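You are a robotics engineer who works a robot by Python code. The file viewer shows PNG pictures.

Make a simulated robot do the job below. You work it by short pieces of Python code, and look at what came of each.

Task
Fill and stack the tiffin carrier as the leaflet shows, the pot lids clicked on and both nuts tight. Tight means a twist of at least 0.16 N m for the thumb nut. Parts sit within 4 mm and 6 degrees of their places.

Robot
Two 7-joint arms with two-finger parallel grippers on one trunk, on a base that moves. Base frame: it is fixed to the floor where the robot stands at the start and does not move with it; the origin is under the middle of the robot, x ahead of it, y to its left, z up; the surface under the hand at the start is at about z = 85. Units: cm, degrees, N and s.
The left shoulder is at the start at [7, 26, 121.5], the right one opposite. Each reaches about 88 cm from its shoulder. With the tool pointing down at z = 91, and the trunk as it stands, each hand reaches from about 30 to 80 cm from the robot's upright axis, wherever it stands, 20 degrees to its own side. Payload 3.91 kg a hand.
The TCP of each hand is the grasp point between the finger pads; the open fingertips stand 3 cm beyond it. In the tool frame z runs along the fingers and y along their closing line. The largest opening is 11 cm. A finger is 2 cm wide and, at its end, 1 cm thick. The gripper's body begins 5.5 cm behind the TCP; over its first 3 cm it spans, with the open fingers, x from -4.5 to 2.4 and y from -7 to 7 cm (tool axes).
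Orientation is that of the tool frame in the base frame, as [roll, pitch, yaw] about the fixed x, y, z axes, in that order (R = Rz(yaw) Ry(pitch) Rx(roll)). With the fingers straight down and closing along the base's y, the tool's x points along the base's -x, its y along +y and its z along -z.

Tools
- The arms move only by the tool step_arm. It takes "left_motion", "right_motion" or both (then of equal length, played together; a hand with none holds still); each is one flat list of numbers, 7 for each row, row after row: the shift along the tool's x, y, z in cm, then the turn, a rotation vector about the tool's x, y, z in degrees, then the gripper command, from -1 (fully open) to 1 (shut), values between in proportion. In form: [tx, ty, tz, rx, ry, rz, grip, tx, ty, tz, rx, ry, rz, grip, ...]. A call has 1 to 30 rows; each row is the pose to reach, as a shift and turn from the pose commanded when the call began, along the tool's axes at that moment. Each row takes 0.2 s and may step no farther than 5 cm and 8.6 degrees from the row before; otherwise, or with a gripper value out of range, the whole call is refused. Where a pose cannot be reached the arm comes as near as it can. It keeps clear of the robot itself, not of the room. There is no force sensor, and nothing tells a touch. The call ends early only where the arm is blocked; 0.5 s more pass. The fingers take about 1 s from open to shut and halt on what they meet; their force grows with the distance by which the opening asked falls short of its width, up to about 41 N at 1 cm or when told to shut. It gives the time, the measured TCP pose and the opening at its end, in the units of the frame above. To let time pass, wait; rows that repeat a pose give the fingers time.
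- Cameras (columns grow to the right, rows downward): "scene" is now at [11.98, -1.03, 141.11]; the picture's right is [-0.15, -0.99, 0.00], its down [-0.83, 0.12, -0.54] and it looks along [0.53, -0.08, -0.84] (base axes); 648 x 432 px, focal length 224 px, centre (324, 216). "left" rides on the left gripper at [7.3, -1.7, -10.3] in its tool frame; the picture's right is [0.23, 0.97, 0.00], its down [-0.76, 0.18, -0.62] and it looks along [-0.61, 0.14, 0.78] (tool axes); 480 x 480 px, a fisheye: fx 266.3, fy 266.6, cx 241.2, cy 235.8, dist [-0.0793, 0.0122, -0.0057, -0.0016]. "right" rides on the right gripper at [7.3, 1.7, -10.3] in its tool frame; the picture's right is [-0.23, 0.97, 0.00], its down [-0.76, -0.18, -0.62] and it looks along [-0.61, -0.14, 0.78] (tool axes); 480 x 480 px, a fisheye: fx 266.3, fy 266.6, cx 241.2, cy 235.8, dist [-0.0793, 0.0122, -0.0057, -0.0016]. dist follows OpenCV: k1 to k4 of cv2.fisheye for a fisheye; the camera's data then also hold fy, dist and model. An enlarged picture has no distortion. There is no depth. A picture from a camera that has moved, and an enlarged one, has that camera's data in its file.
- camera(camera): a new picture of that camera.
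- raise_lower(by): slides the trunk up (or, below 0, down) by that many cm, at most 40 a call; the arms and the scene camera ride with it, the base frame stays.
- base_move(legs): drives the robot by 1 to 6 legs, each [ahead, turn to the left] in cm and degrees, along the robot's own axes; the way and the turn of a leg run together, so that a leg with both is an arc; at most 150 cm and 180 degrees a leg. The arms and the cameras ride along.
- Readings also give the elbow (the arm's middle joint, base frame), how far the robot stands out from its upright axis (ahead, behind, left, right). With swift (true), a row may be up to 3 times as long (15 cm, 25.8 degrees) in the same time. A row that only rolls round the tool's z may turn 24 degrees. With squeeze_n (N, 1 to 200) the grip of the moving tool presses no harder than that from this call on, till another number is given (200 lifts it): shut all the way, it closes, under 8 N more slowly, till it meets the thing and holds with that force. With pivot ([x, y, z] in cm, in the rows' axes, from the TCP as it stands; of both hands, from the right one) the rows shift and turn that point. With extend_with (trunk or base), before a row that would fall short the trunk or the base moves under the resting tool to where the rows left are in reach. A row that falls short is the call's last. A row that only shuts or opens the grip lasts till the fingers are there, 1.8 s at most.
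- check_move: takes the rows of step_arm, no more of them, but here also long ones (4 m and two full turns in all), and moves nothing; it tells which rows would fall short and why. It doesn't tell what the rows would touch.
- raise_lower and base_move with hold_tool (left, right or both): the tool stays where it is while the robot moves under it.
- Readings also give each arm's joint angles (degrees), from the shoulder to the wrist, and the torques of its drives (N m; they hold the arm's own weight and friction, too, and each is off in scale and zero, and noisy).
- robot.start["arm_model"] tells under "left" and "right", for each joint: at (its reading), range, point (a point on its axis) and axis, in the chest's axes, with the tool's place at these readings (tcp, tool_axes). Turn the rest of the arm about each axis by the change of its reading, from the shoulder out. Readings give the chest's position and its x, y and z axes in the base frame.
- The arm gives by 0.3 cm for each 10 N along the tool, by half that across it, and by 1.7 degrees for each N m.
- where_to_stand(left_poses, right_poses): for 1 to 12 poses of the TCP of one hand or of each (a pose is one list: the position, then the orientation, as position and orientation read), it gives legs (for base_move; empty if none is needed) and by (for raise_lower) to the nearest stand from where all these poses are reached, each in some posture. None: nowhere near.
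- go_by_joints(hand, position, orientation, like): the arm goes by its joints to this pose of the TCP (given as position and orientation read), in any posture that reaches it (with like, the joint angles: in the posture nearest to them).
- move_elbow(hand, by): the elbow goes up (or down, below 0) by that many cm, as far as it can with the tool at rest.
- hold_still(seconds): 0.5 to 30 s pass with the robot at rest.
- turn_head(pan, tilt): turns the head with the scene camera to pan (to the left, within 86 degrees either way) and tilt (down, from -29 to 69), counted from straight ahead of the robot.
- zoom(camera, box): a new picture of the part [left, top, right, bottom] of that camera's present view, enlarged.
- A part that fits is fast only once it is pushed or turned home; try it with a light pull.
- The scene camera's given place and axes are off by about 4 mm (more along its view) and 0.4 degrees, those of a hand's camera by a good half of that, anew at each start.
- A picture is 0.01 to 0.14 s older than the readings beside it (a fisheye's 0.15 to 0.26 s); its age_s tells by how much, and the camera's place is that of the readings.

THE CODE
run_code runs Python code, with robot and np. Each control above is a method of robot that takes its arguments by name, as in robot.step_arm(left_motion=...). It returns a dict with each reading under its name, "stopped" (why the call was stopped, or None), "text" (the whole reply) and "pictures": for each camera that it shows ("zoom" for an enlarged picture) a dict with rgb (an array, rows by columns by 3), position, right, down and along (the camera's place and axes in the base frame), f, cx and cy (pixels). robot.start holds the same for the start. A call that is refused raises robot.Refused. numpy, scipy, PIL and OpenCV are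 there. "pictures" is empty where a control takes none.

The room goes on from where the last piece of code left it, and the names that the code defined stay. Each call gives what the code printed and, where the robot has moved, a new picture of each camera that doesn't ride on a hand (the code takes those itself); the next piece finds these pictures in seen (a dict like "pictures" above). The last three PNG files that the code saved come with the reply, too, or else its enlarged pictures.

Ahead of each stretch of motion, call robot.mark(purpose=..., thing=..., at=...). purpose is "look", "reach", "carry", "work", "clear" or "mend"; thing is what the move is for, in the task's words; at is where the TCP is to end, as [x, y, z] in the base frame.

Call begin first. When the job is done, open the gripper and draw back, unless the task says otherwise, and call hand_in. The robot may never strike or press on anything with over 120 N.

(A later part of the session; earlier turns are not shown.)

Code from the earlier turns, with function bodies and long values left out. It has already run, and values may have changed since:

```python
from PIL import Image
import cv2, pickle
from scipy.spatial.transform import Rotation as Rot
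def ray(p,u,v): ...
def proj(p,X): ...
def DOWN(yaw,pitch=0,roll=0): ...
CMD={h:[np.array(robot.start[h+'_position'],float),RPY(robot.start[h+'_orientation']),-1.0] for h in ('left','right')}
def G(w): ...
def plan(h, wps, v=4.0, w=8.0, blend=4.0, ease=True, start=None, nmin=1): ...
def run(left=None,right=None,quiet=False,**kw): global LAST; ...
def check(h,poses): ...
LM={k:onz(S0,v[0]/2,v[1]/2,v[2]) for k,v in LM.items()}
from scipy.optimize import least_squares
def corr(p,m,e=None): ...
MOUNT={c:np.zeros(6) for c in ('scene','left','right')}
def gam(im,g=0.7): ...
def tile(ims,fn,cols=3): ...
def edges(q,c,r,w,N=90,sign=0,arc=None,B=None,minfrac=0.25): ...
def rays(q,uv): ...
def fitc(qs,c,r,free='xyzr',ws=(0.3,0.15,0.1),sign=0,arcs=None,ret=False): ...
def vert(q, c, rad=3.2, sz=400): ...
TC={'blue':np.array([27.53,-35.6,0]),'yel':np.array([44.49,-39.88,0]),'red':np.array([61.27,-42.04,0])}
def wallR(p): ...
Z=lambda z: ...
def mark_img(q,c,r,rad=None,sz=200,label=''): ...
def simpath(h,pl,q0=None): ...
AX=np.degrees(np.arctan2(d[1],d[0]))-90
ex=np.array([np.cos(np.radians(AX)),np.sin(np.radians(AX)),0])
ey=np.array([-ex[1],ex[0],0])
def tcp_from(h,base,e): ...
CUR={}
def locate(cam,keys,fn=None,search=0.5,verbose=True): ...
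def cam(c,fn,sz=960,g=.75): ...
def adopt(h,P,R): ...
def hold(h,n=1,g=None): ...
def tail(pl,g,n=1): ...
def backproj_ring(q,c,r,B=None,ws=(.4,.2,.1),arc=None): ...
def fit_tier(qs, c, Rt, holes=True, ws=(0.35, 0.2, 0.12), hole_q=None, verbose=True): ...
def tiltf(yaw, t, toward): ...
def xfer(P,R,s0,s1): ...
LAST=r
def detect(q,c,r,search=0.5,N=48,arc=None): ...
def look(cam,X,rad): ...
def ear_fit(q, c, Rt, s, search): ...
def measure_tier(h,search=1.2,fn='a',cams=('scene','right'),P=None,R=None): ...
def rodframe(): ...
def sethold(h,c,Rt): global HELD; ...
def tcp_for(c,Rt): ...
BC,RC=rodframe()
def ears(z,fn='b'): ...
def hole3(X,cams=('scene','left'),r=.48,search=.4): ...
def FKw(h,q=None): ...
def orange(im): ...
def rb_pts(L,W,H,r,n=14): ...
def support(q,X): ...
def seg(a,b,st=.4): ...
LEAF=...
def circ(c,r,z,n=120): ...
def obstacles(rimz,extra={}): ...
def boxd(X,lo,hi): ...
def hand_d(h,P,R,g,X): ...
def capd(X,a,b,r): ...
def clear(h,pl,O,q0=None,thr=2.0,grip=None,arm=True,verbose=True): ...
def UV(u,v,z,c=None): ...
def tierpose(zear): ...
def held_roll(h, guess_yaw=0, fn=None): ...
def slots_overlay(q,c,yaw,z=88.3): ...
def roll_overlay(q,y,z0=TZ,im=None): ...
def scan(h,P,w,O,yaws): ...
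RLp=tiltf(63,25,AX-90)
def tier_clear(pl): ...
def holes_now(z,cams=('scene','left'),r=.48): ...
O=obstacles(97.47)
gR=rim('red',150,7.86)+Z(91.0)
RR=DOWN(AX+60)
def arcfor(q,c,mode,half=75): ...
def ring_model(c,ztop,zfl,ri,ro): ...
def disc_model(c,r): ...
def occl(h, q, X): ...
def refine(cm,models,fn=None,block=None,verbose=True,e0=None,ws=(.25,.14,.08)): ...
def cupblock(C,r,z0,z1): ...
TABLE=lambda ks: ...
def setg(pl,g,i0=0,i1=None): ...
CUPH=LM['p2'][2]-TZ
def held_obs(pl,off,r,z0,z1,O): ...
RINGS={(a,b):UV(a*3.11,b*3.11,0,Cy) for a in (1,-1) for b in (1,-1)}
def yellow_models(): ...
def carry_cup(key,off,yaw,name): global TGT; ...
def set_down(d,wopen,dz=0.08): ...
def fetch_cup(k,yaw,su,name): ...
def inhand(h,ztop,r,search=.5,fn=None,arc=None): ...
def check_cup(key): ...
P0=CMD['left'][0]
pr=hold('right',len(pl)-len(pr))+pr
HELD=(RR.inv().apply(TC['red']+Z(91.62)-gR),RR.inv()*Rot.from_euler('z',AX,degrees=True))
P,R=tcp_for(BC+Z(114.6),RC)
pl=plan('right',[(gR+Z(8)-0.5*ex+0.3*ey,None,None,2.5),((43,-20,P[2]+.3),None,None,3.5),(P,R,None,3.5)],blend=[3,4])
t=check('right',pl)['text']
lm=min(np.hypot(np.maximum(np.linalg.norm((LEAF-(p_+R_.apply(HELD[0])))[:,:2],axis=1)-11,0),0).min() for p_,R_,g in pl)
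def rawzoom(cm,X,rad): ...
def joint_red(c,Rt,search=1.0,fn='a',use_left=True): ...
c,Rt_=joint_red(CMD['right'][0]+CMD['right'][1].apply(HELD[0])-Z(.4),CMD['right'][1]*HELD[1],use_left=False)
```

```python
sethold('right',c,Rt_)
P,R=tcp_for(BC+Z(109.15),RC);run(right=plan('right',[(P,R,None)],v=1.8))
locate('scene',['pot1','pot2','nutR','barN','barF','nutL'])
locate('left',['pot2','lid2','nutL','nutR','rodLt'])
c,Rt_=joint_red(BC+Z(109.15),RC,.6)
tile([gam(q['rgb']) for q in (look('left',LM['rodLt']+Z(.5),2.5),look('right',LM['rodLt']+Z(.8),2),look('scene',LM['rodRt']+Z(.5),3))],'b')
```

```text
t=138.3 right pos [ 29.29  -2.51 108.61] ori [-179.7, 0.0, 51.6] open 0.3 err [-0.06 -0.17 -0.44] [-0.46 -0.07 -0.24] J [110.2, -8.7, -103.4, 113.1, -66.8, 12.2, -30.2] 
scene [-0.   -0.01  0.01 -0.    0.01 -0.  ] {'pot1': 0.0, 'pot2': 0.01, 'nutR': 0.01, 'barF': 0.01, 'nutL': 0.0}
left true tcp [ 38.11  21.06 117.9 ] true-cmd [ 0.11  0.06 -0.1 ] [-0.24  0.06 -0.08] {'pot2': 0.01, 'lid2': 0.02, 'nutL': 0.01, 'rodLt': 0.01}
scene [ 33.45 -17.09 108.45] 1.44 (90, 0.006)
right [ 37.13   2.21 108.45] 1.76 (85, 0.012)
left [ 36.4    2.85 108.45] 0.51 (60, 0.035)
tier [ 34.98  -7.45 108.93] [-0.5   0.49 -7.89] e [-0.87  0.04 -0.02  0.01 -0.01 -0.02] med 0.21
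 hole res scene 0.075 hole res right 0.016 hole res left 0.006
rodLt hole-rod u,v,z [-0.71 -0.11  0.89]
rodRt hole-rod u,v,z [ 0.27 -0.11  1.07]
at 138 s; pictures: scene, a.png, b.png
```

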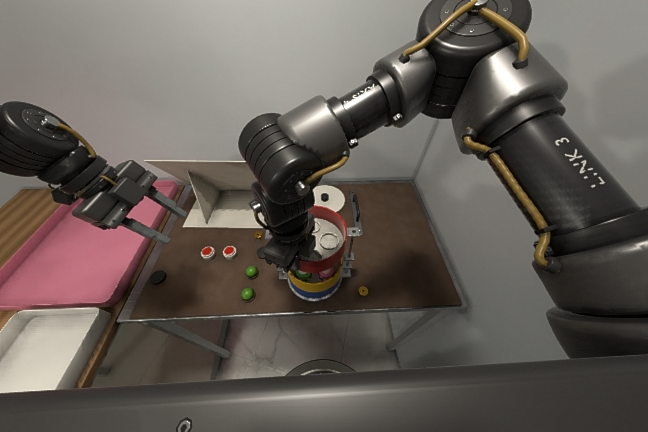

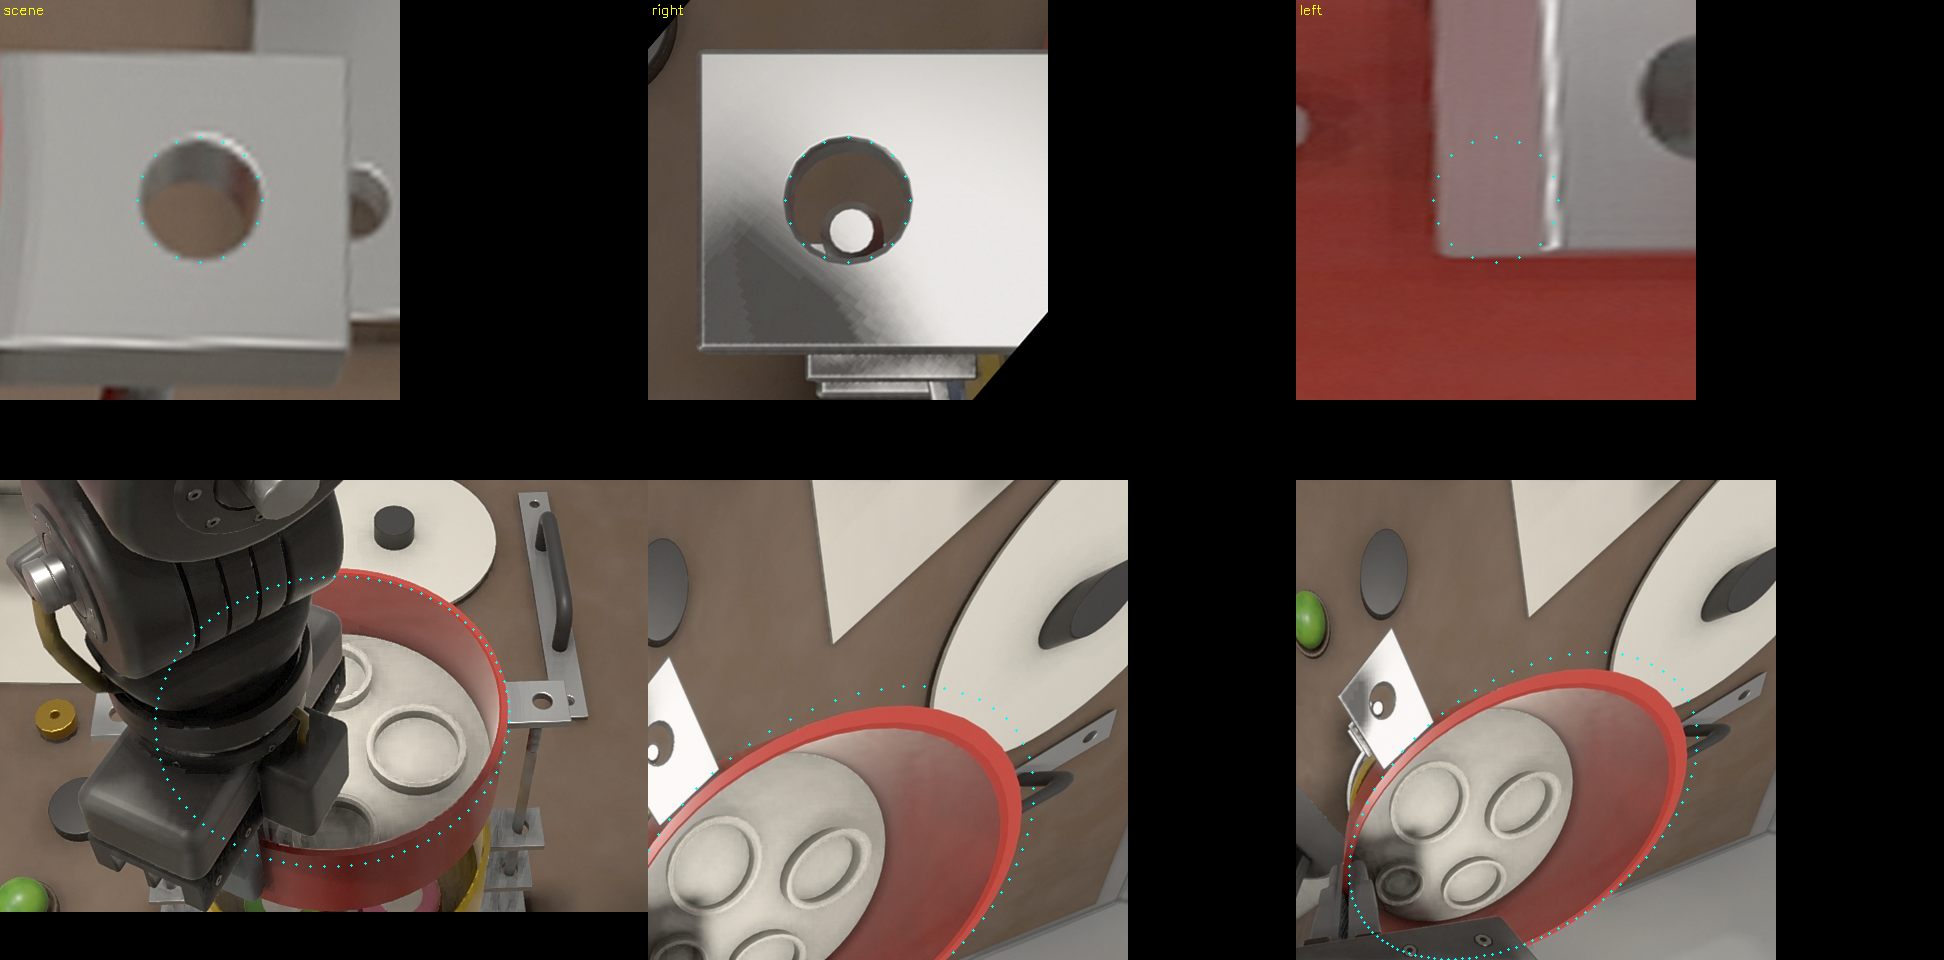

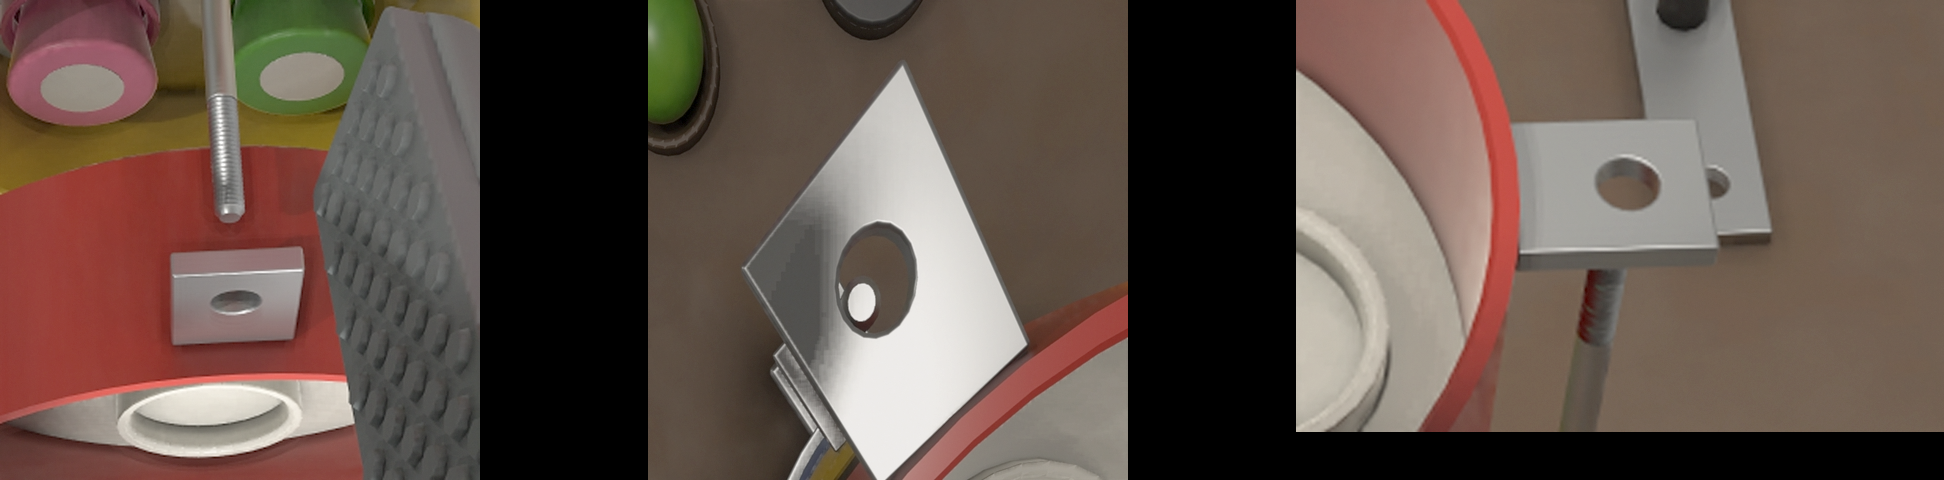

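```python
c,Rt_=joint_red(BC+Z(109.5),RC,.55)
q=look('right',LM['rodLt'],1.2);x,sc,info=detect(q,LM['rodLt'],.2,.3);print('rod tip seen by right cam - known',x-LM['rodLt'],sc,info)
```

```text
scene [ 33.22 -16.97 108.8 ] 1.42 (90, 0.007)
right [ 37.07   2.21 108.8 ] 1.83 (90, 0.006)
left [ 36.98   1.77 108.8 ] 1.04 (88, 0.012)
tier [ 35.12  -7.37 109.33] [ -0.99  -0.36 -11.18] e [-0.08  0.03 -0.11  0.04  0.01 -0.02] med 0.1
 hole res scene 0.023 hole res right 0.026 hole res left 0.508
rodLt hole-rod u,v,z [-0.01 -0.01  1.21]
rodRt hole-rod u,v,z [-0.16 -0.03  1.56]
rod tip seen by right cam - known [-0.09  0.04  0.  ] 1.73 (90, 0.01)
at 138 s; pictures: a.png
```

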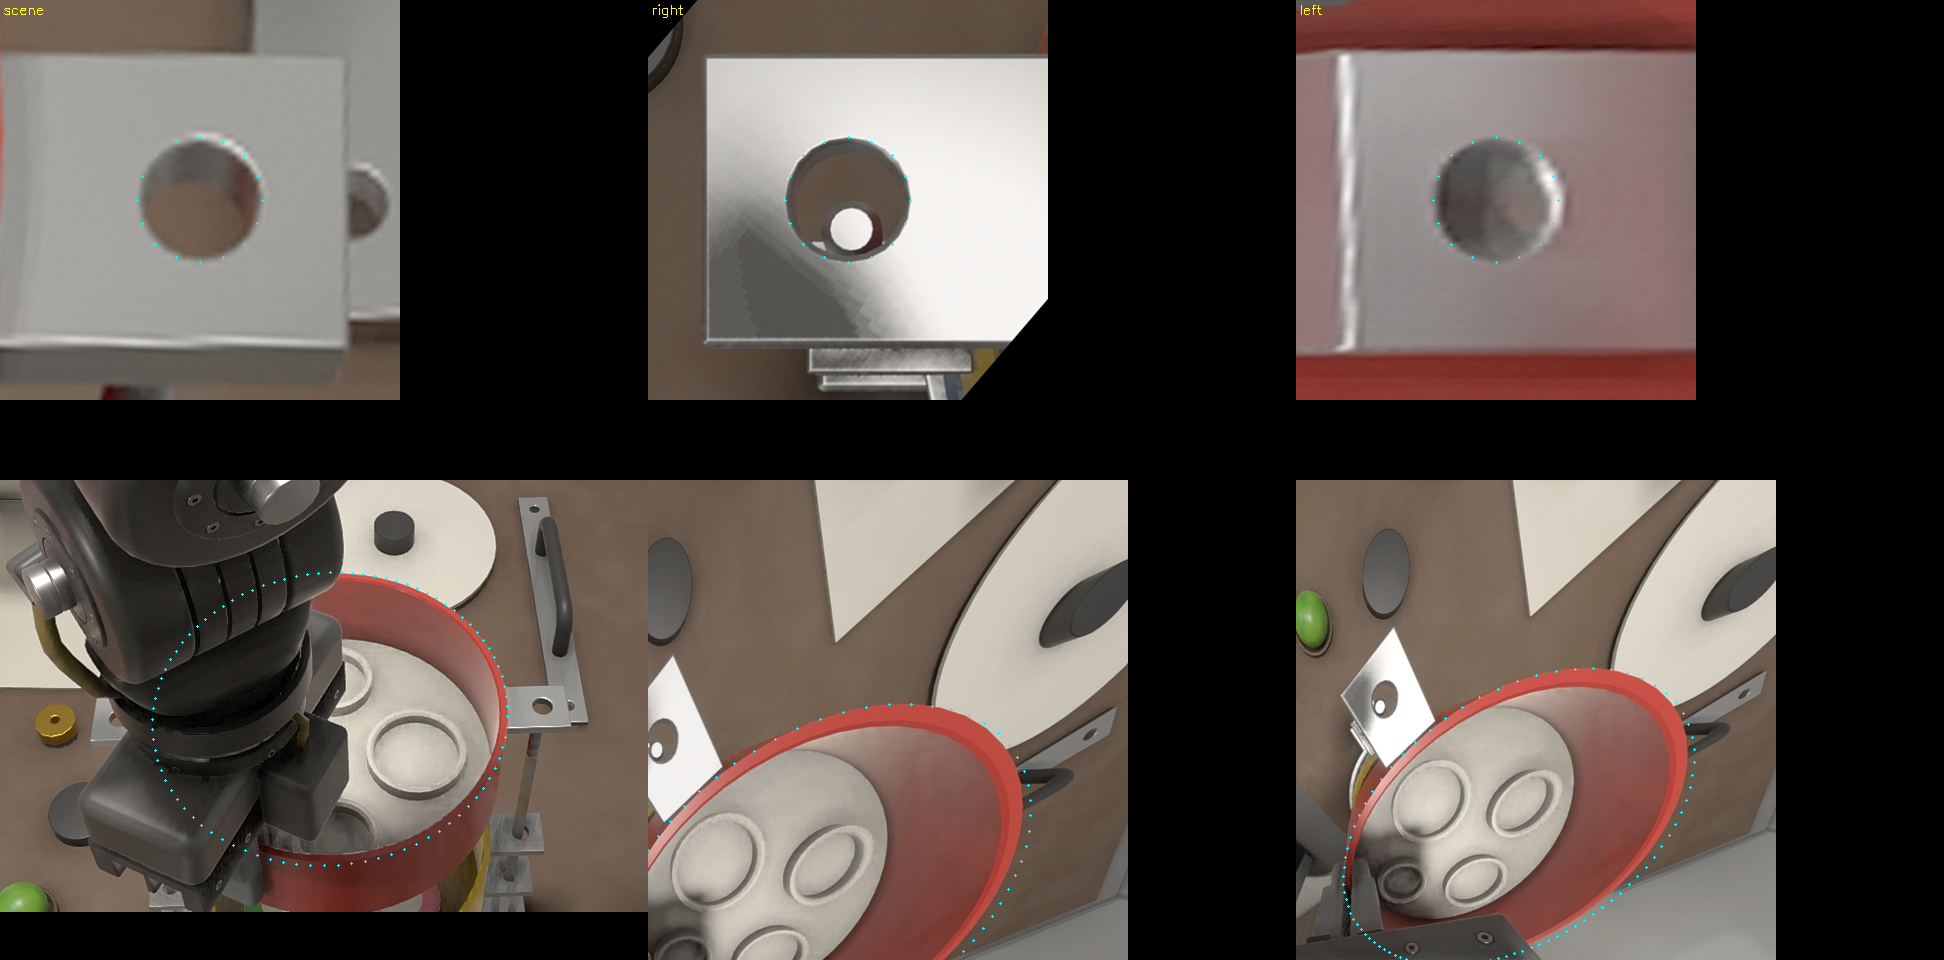

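```python
def redimg(z):
    q=dict(z);I=z['rgb'].astype(float);m=np.clip(((I[...,0]-I[...,1])/(I.sum(2)+20)-0.13)/0.08,0,1)*200;q['rgb']=np.repeat(m[...,None],3,2);return q
def joint_red2(c,Rt,fn='a',search=.5):
    c=np.array(c);HQ=[];ims=[];e=np.zeros(6)
    cq=lambda cm,z,e:corr(z,MOUNT[cm],e if cm=='right' else CUR.get(cm))
    for cm,s in (('scene',-1),('right',1),('left',1)):
        X=c+Rt.apply([0,9.8*s,-.7]);z=rawzoom(cm,X,1.7);q=cq(cm,z,e);x,sc,info=detect(q,X,.5 if cm=='right' else .48,search);print(cm,x,sc,info)
        if info[0]>70: HQ.append((cm,z,proj(q,x),s))
    z=rawzoom('right',LM['rodLt'],1.2);q=cq('right',z,e);x,sc,info=detect(q,LM['rodLt'],.2,.35);tip=(z,proj(q,x)) if info[0]>80 and sc>1 else None
    ZS=[('scene',rawzoom('scene',c,10))]+[('right',rawzoom('right',c+Rt.apply([7.9*np.cos(np.radians(a)),7.9*np.sin(np.radians(a)),-1]),5)) for a in (-40,10,50)]
    for w in (None,.6,.3,.15):
        E=[]
        if w:
            for cm,z in ZS:
                q=cq(cm,redimg(z),e)
                for r,dz,sg in ((8.09,-.05,-1),(7.69,-4.83,1)):
                    uv=edges(q,c+Rt.apply([0,0,dz]),r,w,N=90,B=Rt,sign=sg,arc=(-75,0) if cm=='scene' else (-60,55),minfrac=.6)
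                    if len(uv): E.append((cm,z,uv,r,dz))
        def f(y):
            R2=Rot.from_rotvec(np.radians(y[3:6]))*Rt;c2=c+y[:3];out=[]
            for cm,z,uv,r,dz in E:
                q=cq(cm,z,y[6:]);o=R2.inv().apply(q['position']-c2);dl=R2.inv().apply(rays(q,uv));p=o+dl*((dz-o[2])/dl[:,2])[:,None];out.append((np.hypot(p[:,0],p[:,1])-r)/.25)
            for cm,z,uv,s in HQ:
                o,d=ray(cq(cm,z,y[6:]),*uv);out.append(np.cross(c2+R2.apply([0,9.8*s,-.7])-o,d)/.03)
            if tip: o,d=ray(cq('right',tip[0],y[6:]),*tip[1]);out.append(np.cross(LM['rodLt']-o,d)/.02)
            out+=[y[6:]/np.array([.12]*3+[.1]*3),y[3:5]/(2. if w else .3),y[:3]/2];return np.concatenate(out)
        s_=least_squares(f,np.r_[np.zeros(6),e],loss='soft_l1',f_scale=1.0);y=s_.x;c=c+y[:3];Rt=Rot.from_rotvec(np.radians(y[3:6]))*Rt;e=y[6:]
    print('tier',c,Rt.as_euler('xyz',degrees=True),'e',e,'med',np.median(np.abs(s_.fun)).round(2),[len(x[2]) for x in E])
    for cm,z,uv,s in HQ: o,d=ray(cq(cm,z,e),*uv);print(' hole res',cm,np.linalg.norm(np.cross(c+Rt.apply([0,9.8*s,-.7])-o,d)).round(3),end='')
    print();CUR['right']=e
    for cm,z in ZS[:3]:
        q=cq(cm,z,e);im=gam(q['rgb']).copy()
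        for r,dz in ((8.09,-.05),(7.69,-4.83)):
          for a in np.linspace(0,2*np.pi,90):
            u,v=proj(q,c+Rt.apply([r*np.cos(a),r*np.sin(a),dz]))
            if abs(u)<3000 and abs(v)<3000: cv2.circle(im,(int(u),int(v)),1,(0,255,255),-1)
        ims.append(im)
    tile(ims,fn,3)
    for s,k in ((1,'rodLt'),(-1,'rodRt')): d=c+Rt.apply([0,9.8*s,-.7])-LM[k];print(k,'hole-rod u,v,z',np.array([d@ex,d@ey,d[2]]))
    return c,Rt
c,Rt_=joint_red2(BC+Z(109.65),RC)
```

```text
scene [ 33.12 -16.93 108.95] 1.44 (90, 0.009)
right [ 37.05   2.21 108.95] 1.72 (90, 0.013)
left [ 37.02   2.06 108.95] 1.04 (89, 0.01)
tier [ 35.17  -7.43 109.53] [  0.94   0.48 -10.98] e [-0.01 -0.    0.08  0.02  0.01 -0.01] med 0.11 [81, 51, 37, 44, 55, 49, 56, 38]
 hole res scene 0.02 hole res right 0.011 hole res left 0.024
rodLt hole-rod u,v,z [ 0.   -0.03  1.74]
rodRt hole-rod u,v,z [-0.08 -0.06  1.43]
at 138 s; pictures: a.png
```

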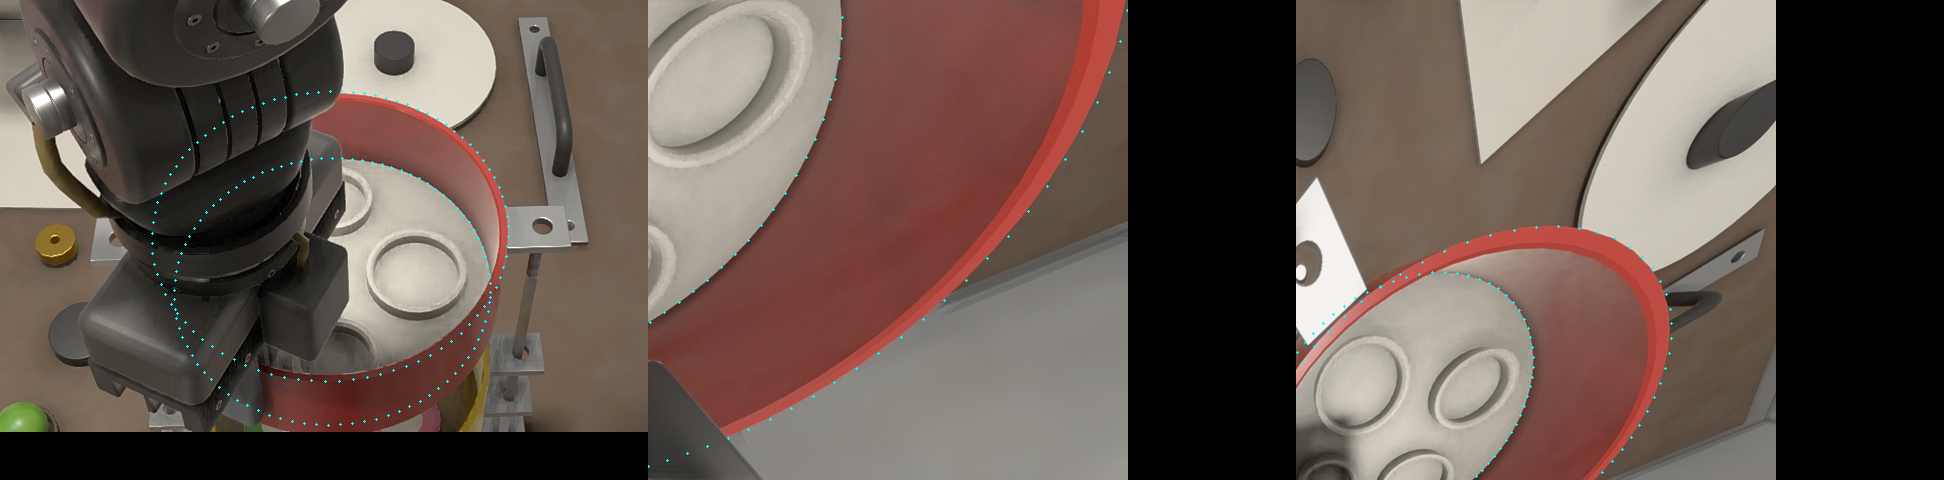

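```python
sethold('right',c,Rt_)
Cc=BC-0.04*ey+0.02*ex
pl=plan('right',[(*tcp_for(Cc+Z(108.8),RC),None,.6),(*tcp_for(Cc+Z(106.8),RC),None,.7)],blend=0,ease=False)
run(right=pl);CUR['right']=None
tile([gam(q['rgb']) for q in (look('left',LM['rodLt']-Z(.8),2.5),look('right',LM['rodLt']-Z(.8),2),look('scene',LM['rodRt']-Z(.8),3))],'b')
c,Rt_=joint_red2(Cc+Z(106.8),RC,search=.3)
```

```text
t=140.3 right pos [ 29.41  -2.43 105.96] ori [179.6, 0.5, 52.2] open 0.3 err [ 0.02 -0.06 -0.23] [-0.27 -0.02  0.13] J [107.3, -10.3, -106.2, 112.0, -66.5, 8.9, -30.9] 
scene [ 33.48 -16.99 106.1 ] 1.15 (81, 0.008)
right [ 37.12   2.37 106.1 ] 1.82 (90, 0.012)
left [ 37.36   1.9  106.1 ] 0.38 (39, 0.032)
tier [ 35.27  -7.37 106.76] [ -0.47  -0.14 -10.62] e [-0.1  -0.1   0.15 -0.05 -0.    0.01] med 0.07 [79, 61, 37, 41, 58, 45, 59, 39]
 hole res scene 0.026 hole res right 0.008
rodLt hole-rod u,v,z [ 0.03  0.03 -1.28]
rodRt hole-rod u,v,z [ 0.08  0.   -1.11]
at 140 s; pictures: scene, b.png, a.png
```

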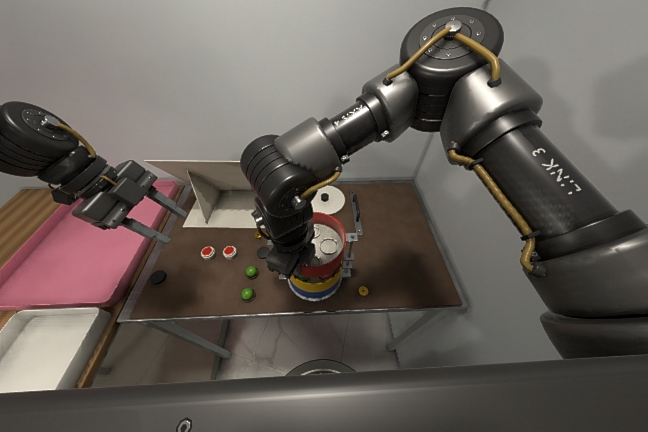

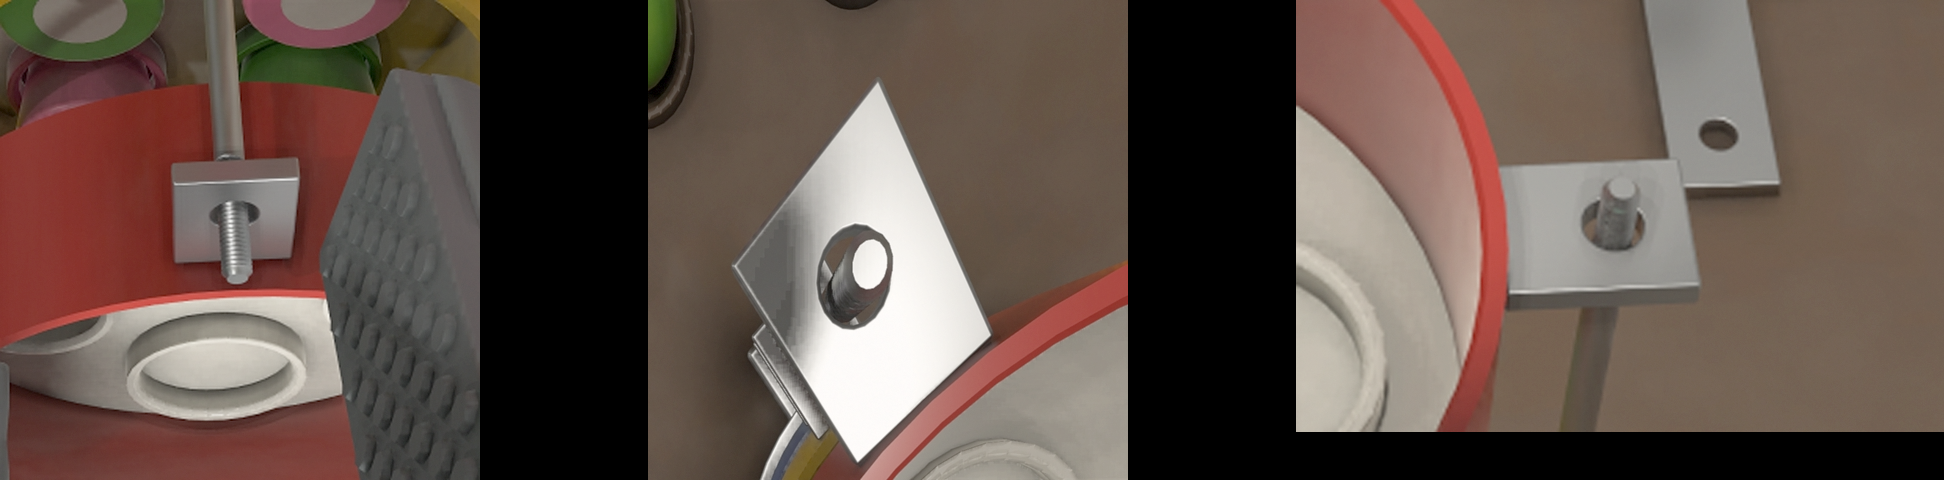

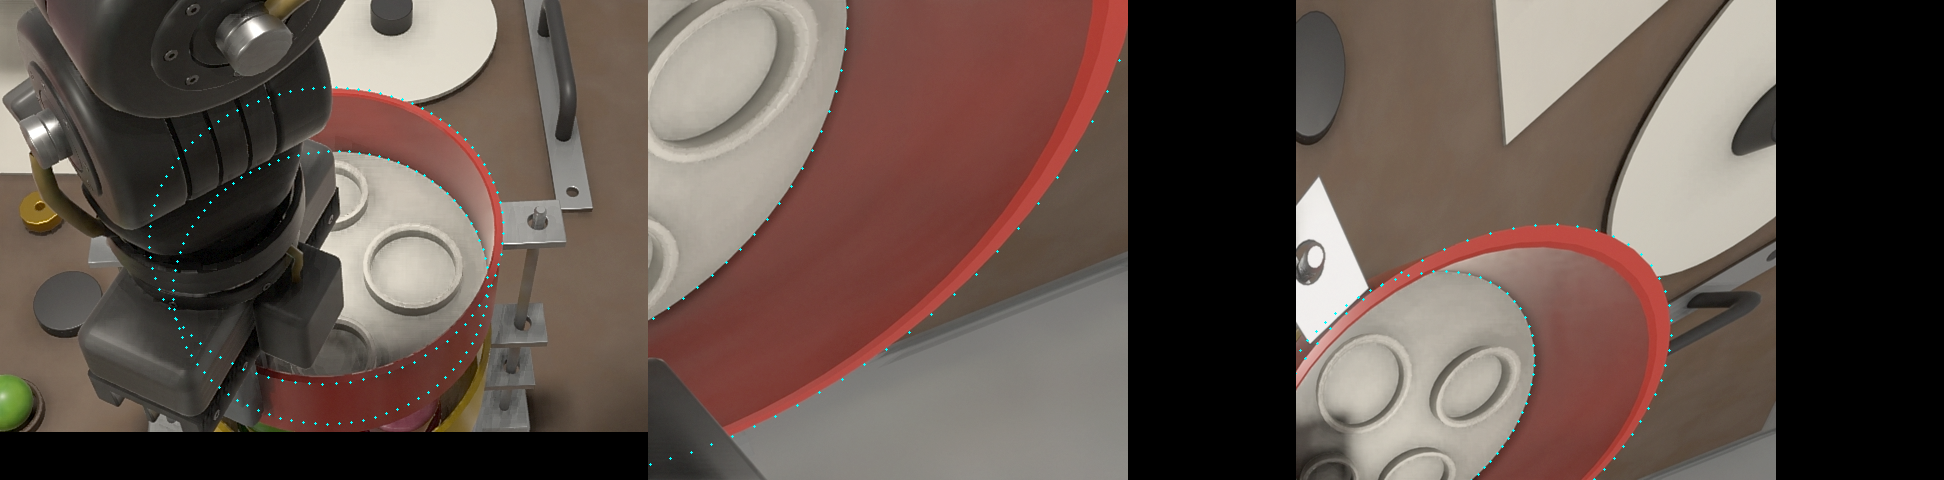

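```python
P0=CMD['right'][0]-0.09*ey
run(right=plan('right',[(P0-Z(3.3),None,None,1.6),(P0-Z(4.28),None,None,.4)],blend=0))
print(hole3(LM['rodLt']*[1,1,0]+Z(101.8),('right','left')))
robot.mark(purpose='clear',thing='red tier',at=(CMD['right'][0]+Z(10)).round(1).tolist())
run(right=hold('right',1,G(2.0)))
c,Rt_=joint_red2(Cc+Z(102.5),RC,search=.3)
ql=look('left',BC+Z(98)+8*ey,6); Image.fromarray(gam(ql['rgb'])).resize((864,864),Image.LANCZOS).save('c.png')
q=look('scene',BC+Z(96),13); Image.fromarray(gam(q['rgb'])).resize((1296,864),Image.LANCZOS).save('b.png')
```

```text
t=141.8 right pos [ 29.26  -2.56 101.97] ori [179.0, -0.7, 52.1] open 0.27 err [-0.11 -0.1   0.06] [ 0.3  -1.23  0.03] J [102.6, -11.1, -110.0, 111.3, -65.2, 2.5, -31.5] 
(array([ 37.19,   2.07, 101.68]), array([0.01, 0.01]))
t=143.0 right pos [ 29.19  -2.57 101.46] ori [179.6, 0.0, 52.1] open 2.0 err [-0.18 -0.11 -0.45] [ 0.12 -0.32  0.03] J [102.1, -11.1, -110.4, 110.4, -65.1, 3.4, -32.3] 
scene [ 33.52 -17.16 101.8 ] 0.99 (69, 0.008)
right [ 37.05   2.24 101.8 ] 1.23 (63, 0.002)
left [ 37.02   1.94 101.8 ] 0.9 (73, 0.009)
tier [ 35.21  -7.52 102.63] [  0.    -0.   -10.79] e [-0. -0. -0. -0. -0.  0.] med 0.39 [42, 47, 8, 57, 28, 56, 22]
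 hole res left 0.0
rodLt hole-rod u,v,z [ 0.03 -0.12 -5.33]
rodRt hole-rod u,v,z [ 0.01 -0.15 -5.32]
at 143 s; pictures: scene, a.png, c.png, b.png
```

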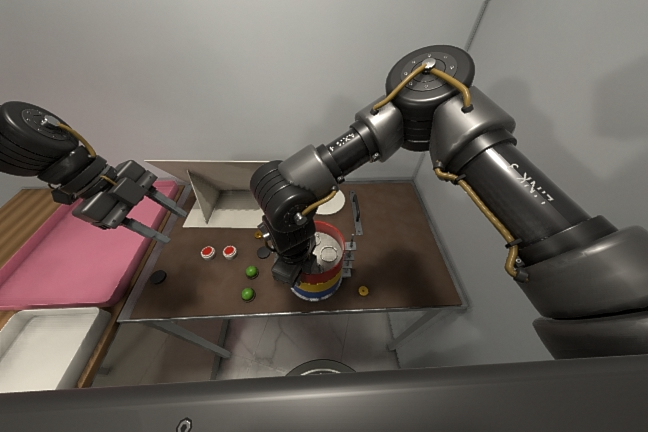

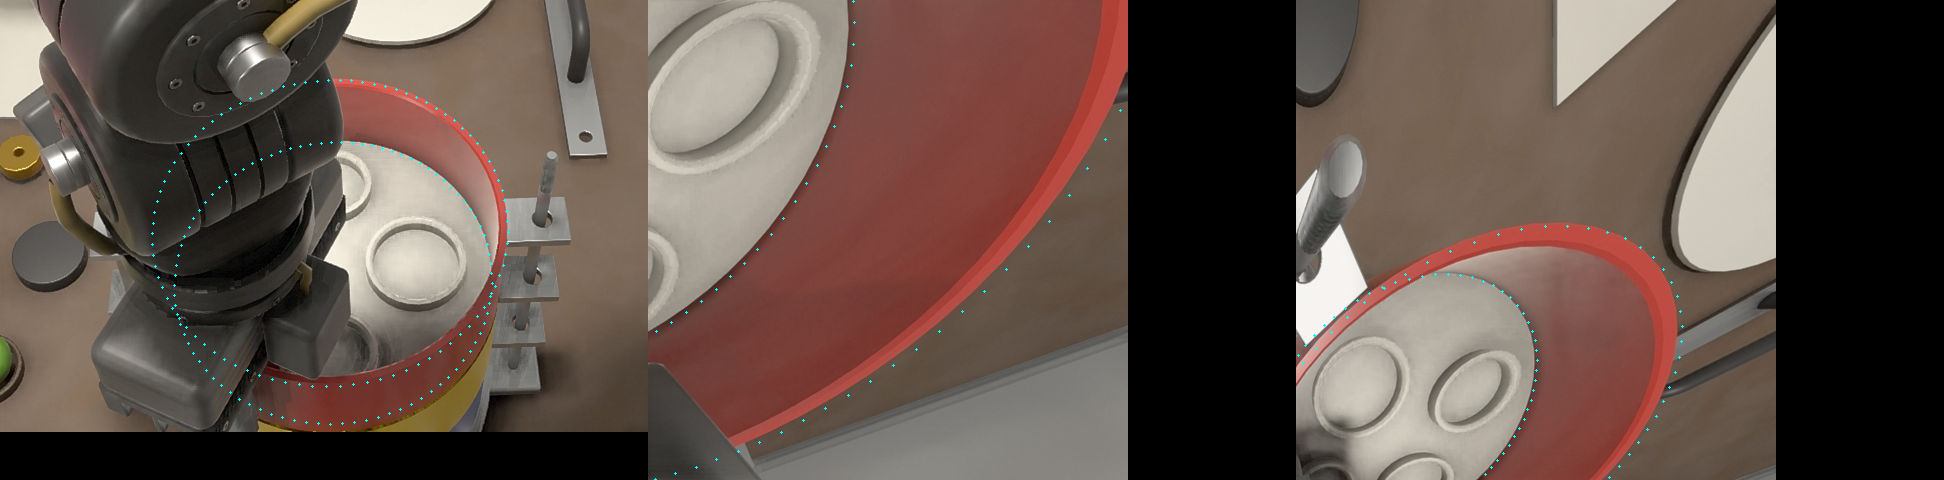

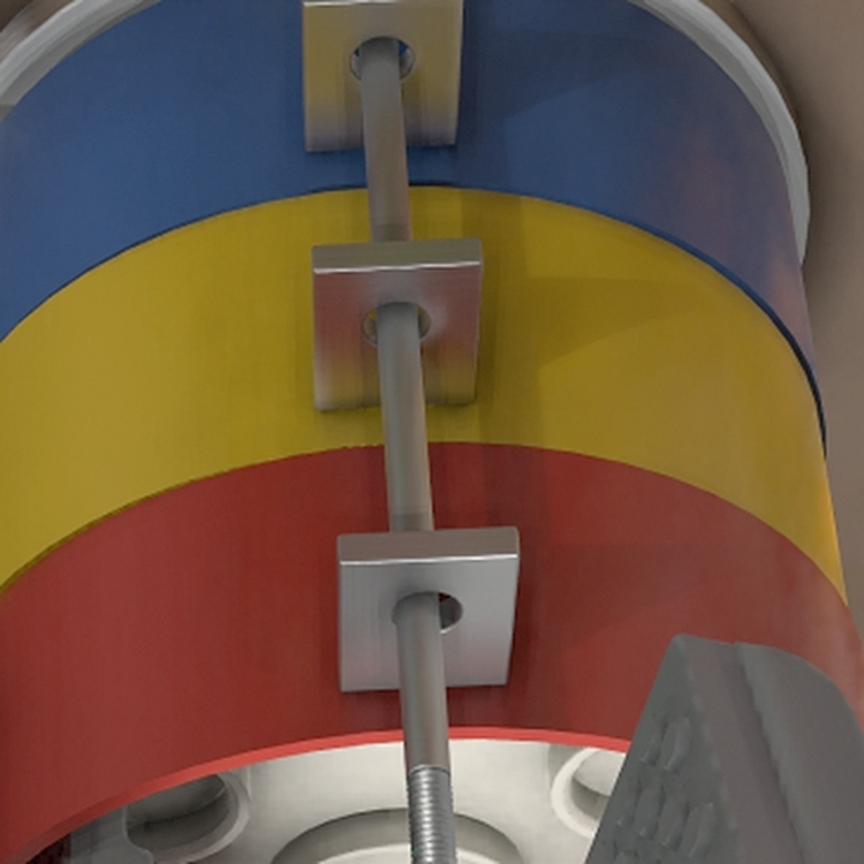

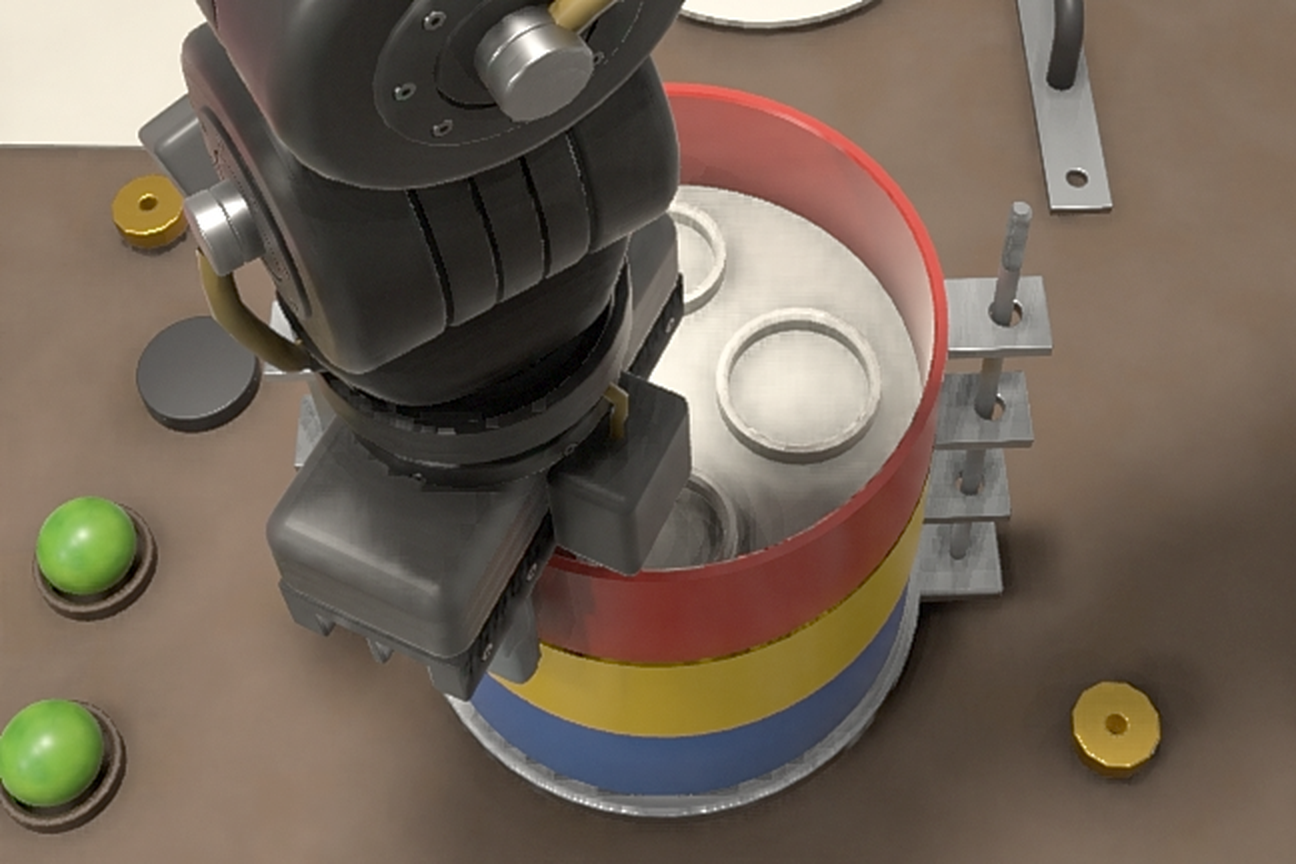

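```python
O=obstacles(102.5);P0=CMD['right'][0]
RRp=tiltf(-35,18,135)
pr=plan('right',[(P0+Z(6),None,None,3),(P0+Z(12)+3*ex-2*ey,None,None),((49,-22,117),RRp,None)],blend=[1,3]);pr=setg(pr,G(5),5);clear('right',pr,O,thr=3);t=check('right',pr)['text'];print(t)
if 'every row' in t:
    run(right=pr);print(wallR(LAST['right_elbow']))
    locate('scene',['rodLt','rodRt','pot1','pot2','nutR','barN','nutL','lid2'])
    adopt('right',*locate('right',['rodRt','rodLt','barN','nutR','lid2','nutL','pot2'],'b'))
    locate('left',['pot2','lid2','nutL','nutR','rodLt'])
    print(hole3(LM['rodLt']*[1,1,0]+Z(101.8)),hole3(LM['rodRt']*[1,1,0]+Z(101.8),('scene','right')))
    Cr,Yr=tierpose(101.75)
    q=look('scene',BC+Z(98),12); Image.fromarray(gam(q['rgb'])).resize((1296,864),Image.LANCZOS).save('a.png')
    q=look('right',BC+Z(97),12); Image.fromarray(gam(q['rgb'])).resize((864,864),Image.LANCZOS).save('c.png')
```

```text
right 16 rows; ikerr 0.0 wall 16.2 q [110, 5, -116, 57, -83, 48, -17] {'tier-tip': (0.5, 0), 'tier-fing': (1.1, 0)}
every row is in reach
t=146.6 right pos [ 48.99 -22.17 116.83] ori [-176.8, 17.4, -34.4] open 5.0 err [-0.01 -0.17 -0.17] [-0.2  -0.25  0.11] J [114.0, 5.7, -124.0, 64.2, -71.2, 52.7, -8.1] 
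16.840772638753577
scene [-0.   -0.01  0.   -0.    0.    0.  ] {'rodLt': 0.0, 'rodRt': 0.01, 'pot1': 0.01, 'pot2': 0.01, 'barN': 0.0, 'nutL': 0.0, 'lid2': 0.0}
right true tcp [ 48.83 -21.97 116.81] true-cmd [-0.17  0.03 -0.19] [-0.04 -0.29  0.45] {'barN': 0.01, 'nutR': 0.0, 'lid2': 0.01, 'nutL': 0.02, 'pot2': 0.01}
left true tcp [ 38.12  21.04 117.91] true-cmd [ 0.12  0.04 -0.09] [-0.25  0.08 -0.1 ] {'pot2': 0.0, 'lid2': 0.01, 'nutL': 0.01, 'rodLt': 0.01}
(array([ 37.13,   2.07, 101.89]), array([0., 0.])) (array([ 33.48, -17.27, 101.77]), array([0.11, 0.11]))
tier off u,v [ 0.2  -0.13] yaw -10.84 spacing 19.61
at 147 s; pictures: scene, b.png, a.png, c.png
```

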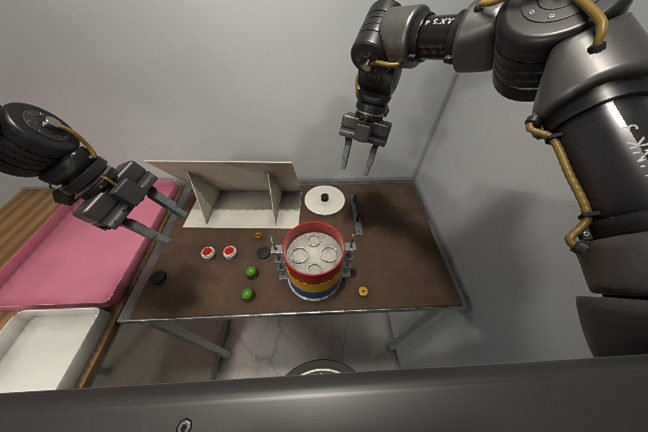

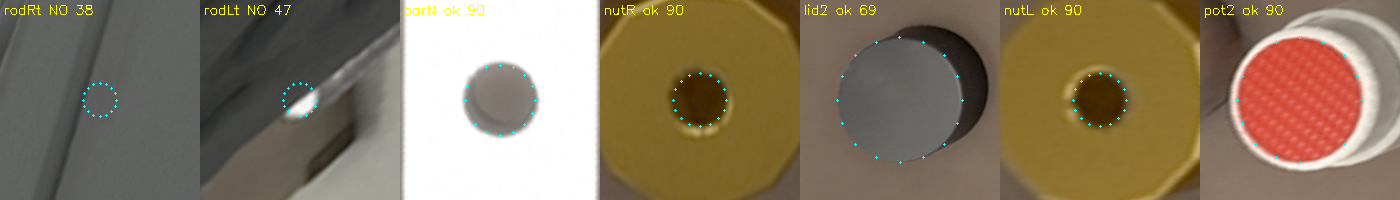

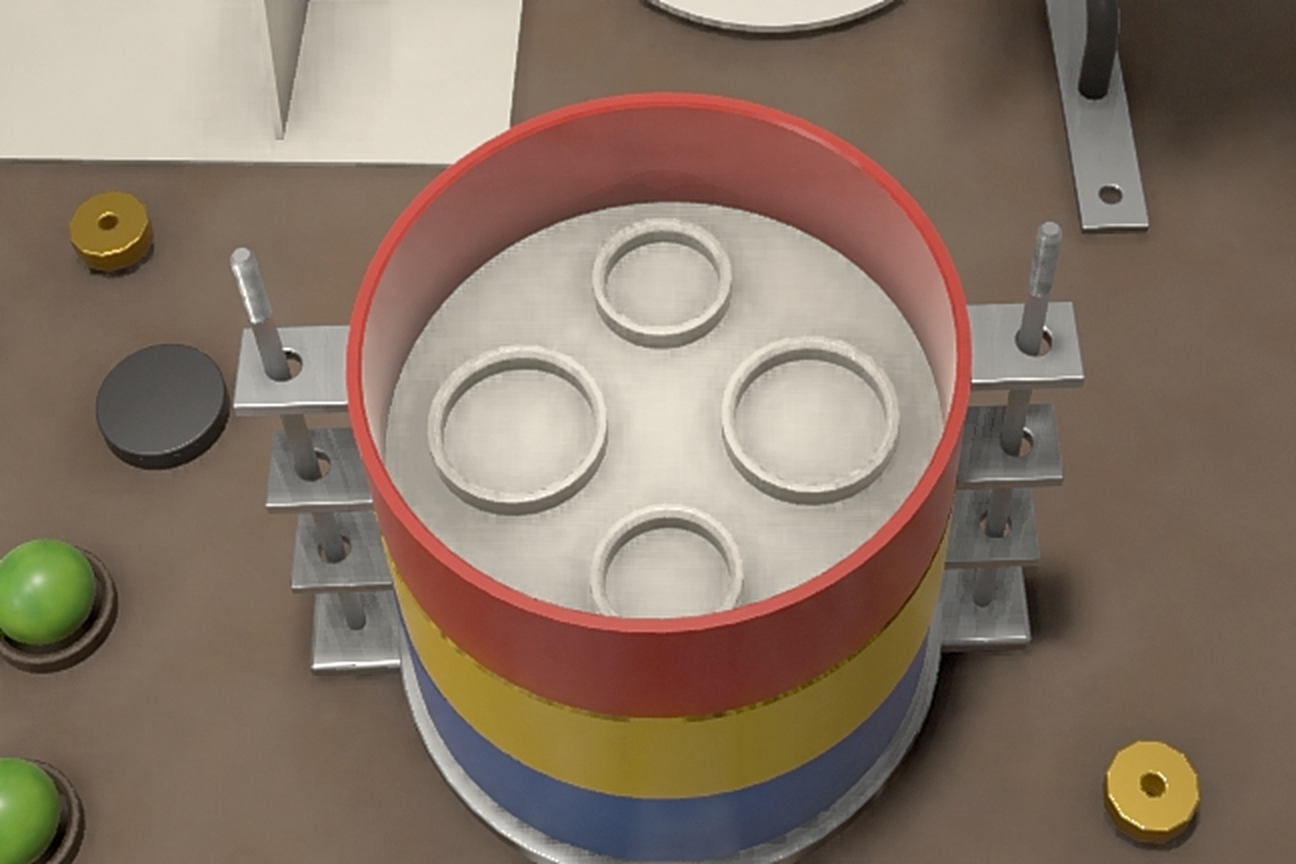

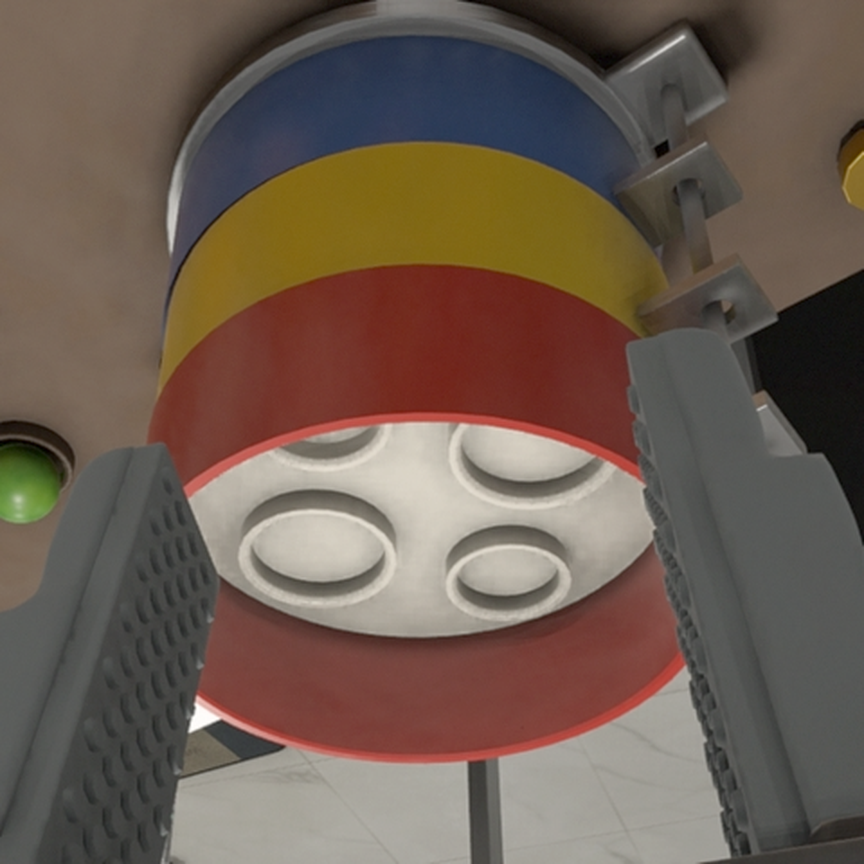

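```python
def fit_ring(cams,c,zt,zf,ri,ro,free_z=True):
    qs=[look(cm,np.array(c)*[1,1,0]+Z(zt),ro+.8) for cm in cams];x=np.array([c[0],c[1],zt,zf,ri,ro])
    for w in (.2,.12,.08):
        E=[]
        for q in qs:
            for zi,rj,mode in ((2,5,'far'),(2,4,'near'),(3,4,'far'),(3,5,'near')):
                cc=np.array([x[0],x[1],x[zi]]);uv=edges(q,cc,x[rj],w,N=48,arc=arcfor(q,cc,mode,80),minfrac=.3)
                if len(uv): E.append((q,rays(q,uv),zi,rj))
        def f(y): return np.concatenate([np.linalg.norm((q['position']+d*((y[zi]-q['position'][2])/d[:,2])[:,None])[:,:2]-y[:2],axis=1)-y[rj] for q,d,zi,rj in E]+[(y[2:4]-[zt,zf])*(.1 if free_z else 10)])
        s=least_squares(f,x,loss='cauchy',f_scale=.02);x=s.x
    return x,np.median(np.abs(s.fun)).round(3)
for nm,(a,b,ri) in dict(potL=(0,4,2.2),potR=(0,-4,2.2),limeF=(4.6,0,1.7),limeN=(-4.6,0,1.7)).items():
    x,e=fit_ring(('scene','right') if nm in('potL','limeN') else ('scene',),UV(a+.13,b-.13,0),98.45,97.72,ri,ri+.33,nm in('potL','limeN'));d=x[:3]-BC;print(nm,np.array([d@ex,d@ey]),x,e)
def green(im):
    I=im.astype(float);m=((I[...,1]-I[...,0])/(I.sum(2)+20)>.05).astype(np.uint8);m=cv2.morphologyEx(m,cv2.MORPH_CLOSE,np.ones((15,15)));return cv2.morphologyEx(m,cv2.MORPH_OPEN,np.ones((5,5)))
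def fit_ball(qs,c,r=1.6,free=True):
    D=[]
    for q in qs:
        m=green(q['rgb']);cs,_=cv2.findContours(m,cv2.RETR_EXTERNAL,cv2.CHAIN_APPROX_NONE);uv0=proj(q,c);ct=max(cs,key=lambda k:cv2.pointPolygonTest(k,(float(uv0[0]),float(uv0[1])),True))[::4,0]+.5
        d=rays(q,ct);D.append((q['position'],d/np.linalg.norm(d,axis=1,keepdims=True)))
    f=lambda y:np.concatenate([np.linalg.norm(np.cross(y[:3]-o,d),axis=1)-(y[3] if free else r) for o,d in D])
    s=least_squares(f,[*c,r],loss='cauchy',f_scale=.02);return s.x,np.median(np.abs(s.fun)).round(3)
for k in ('lime1','lime2'):
    x,e=fit_ball([look(cm,LM[k],3) for cm in ('scene','left')],LM[k]);LM[k]=x[:3];print(k,x,e)
    print(' ring',fitc([look(cm,LM[k],3) for cm in ('scene','left')],LM[k]*[1,1,0]+Z(86.5),2.05,'zr',ws=(.3,.15)))
tile([gam(look('left',LM['lime2'],3)['rgb']),gam(look('left',LM['pot2']-Z(1),3.2)['rgb']),gam(look('right',LM['pot2']-Z(1),3.2)['rgb']),vert(look('right',LM['pot2']-Z(1),4),[*LM['pot2'][:2],87.5],3.2,480),vert(look('right',LM['lid2'],4),[*LM['lid2'][:2],87],3.2,480),vert(look('right',LM['nutL'],4),[*LM['nutL'][:2],87],3.2,480)],'a')
```

```text
potL [0.12 3.85] [36.06 -3.62 98.6  97.78  2.13  2.42] 0.012
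potR [ 0.18 -4.14] [ 34.61 -11.48  98.45  97.72   2.11   2.44] 0.012
limeF [ 4.79 -0.13] [39.89 -8.41 98.45 97.72  1.67  1.99] 0.015
limeN [-4.47 -0.14] [30.79 -6.68 98.6  97.78  1.67  1.97] 0.013
lime1 [39.83 11.56 87.64  1.57] 0.015
 ring (array([39.83, 11.56, 86.05,  1.98]), (129, 0.025))
lime2 [32.98 12.87 87.64  1.57] 0.016
 ring (array([32.98, 12.87, 86.19,  2.04]), (139, 0.023))
at 147 s; pictures: a.png
```

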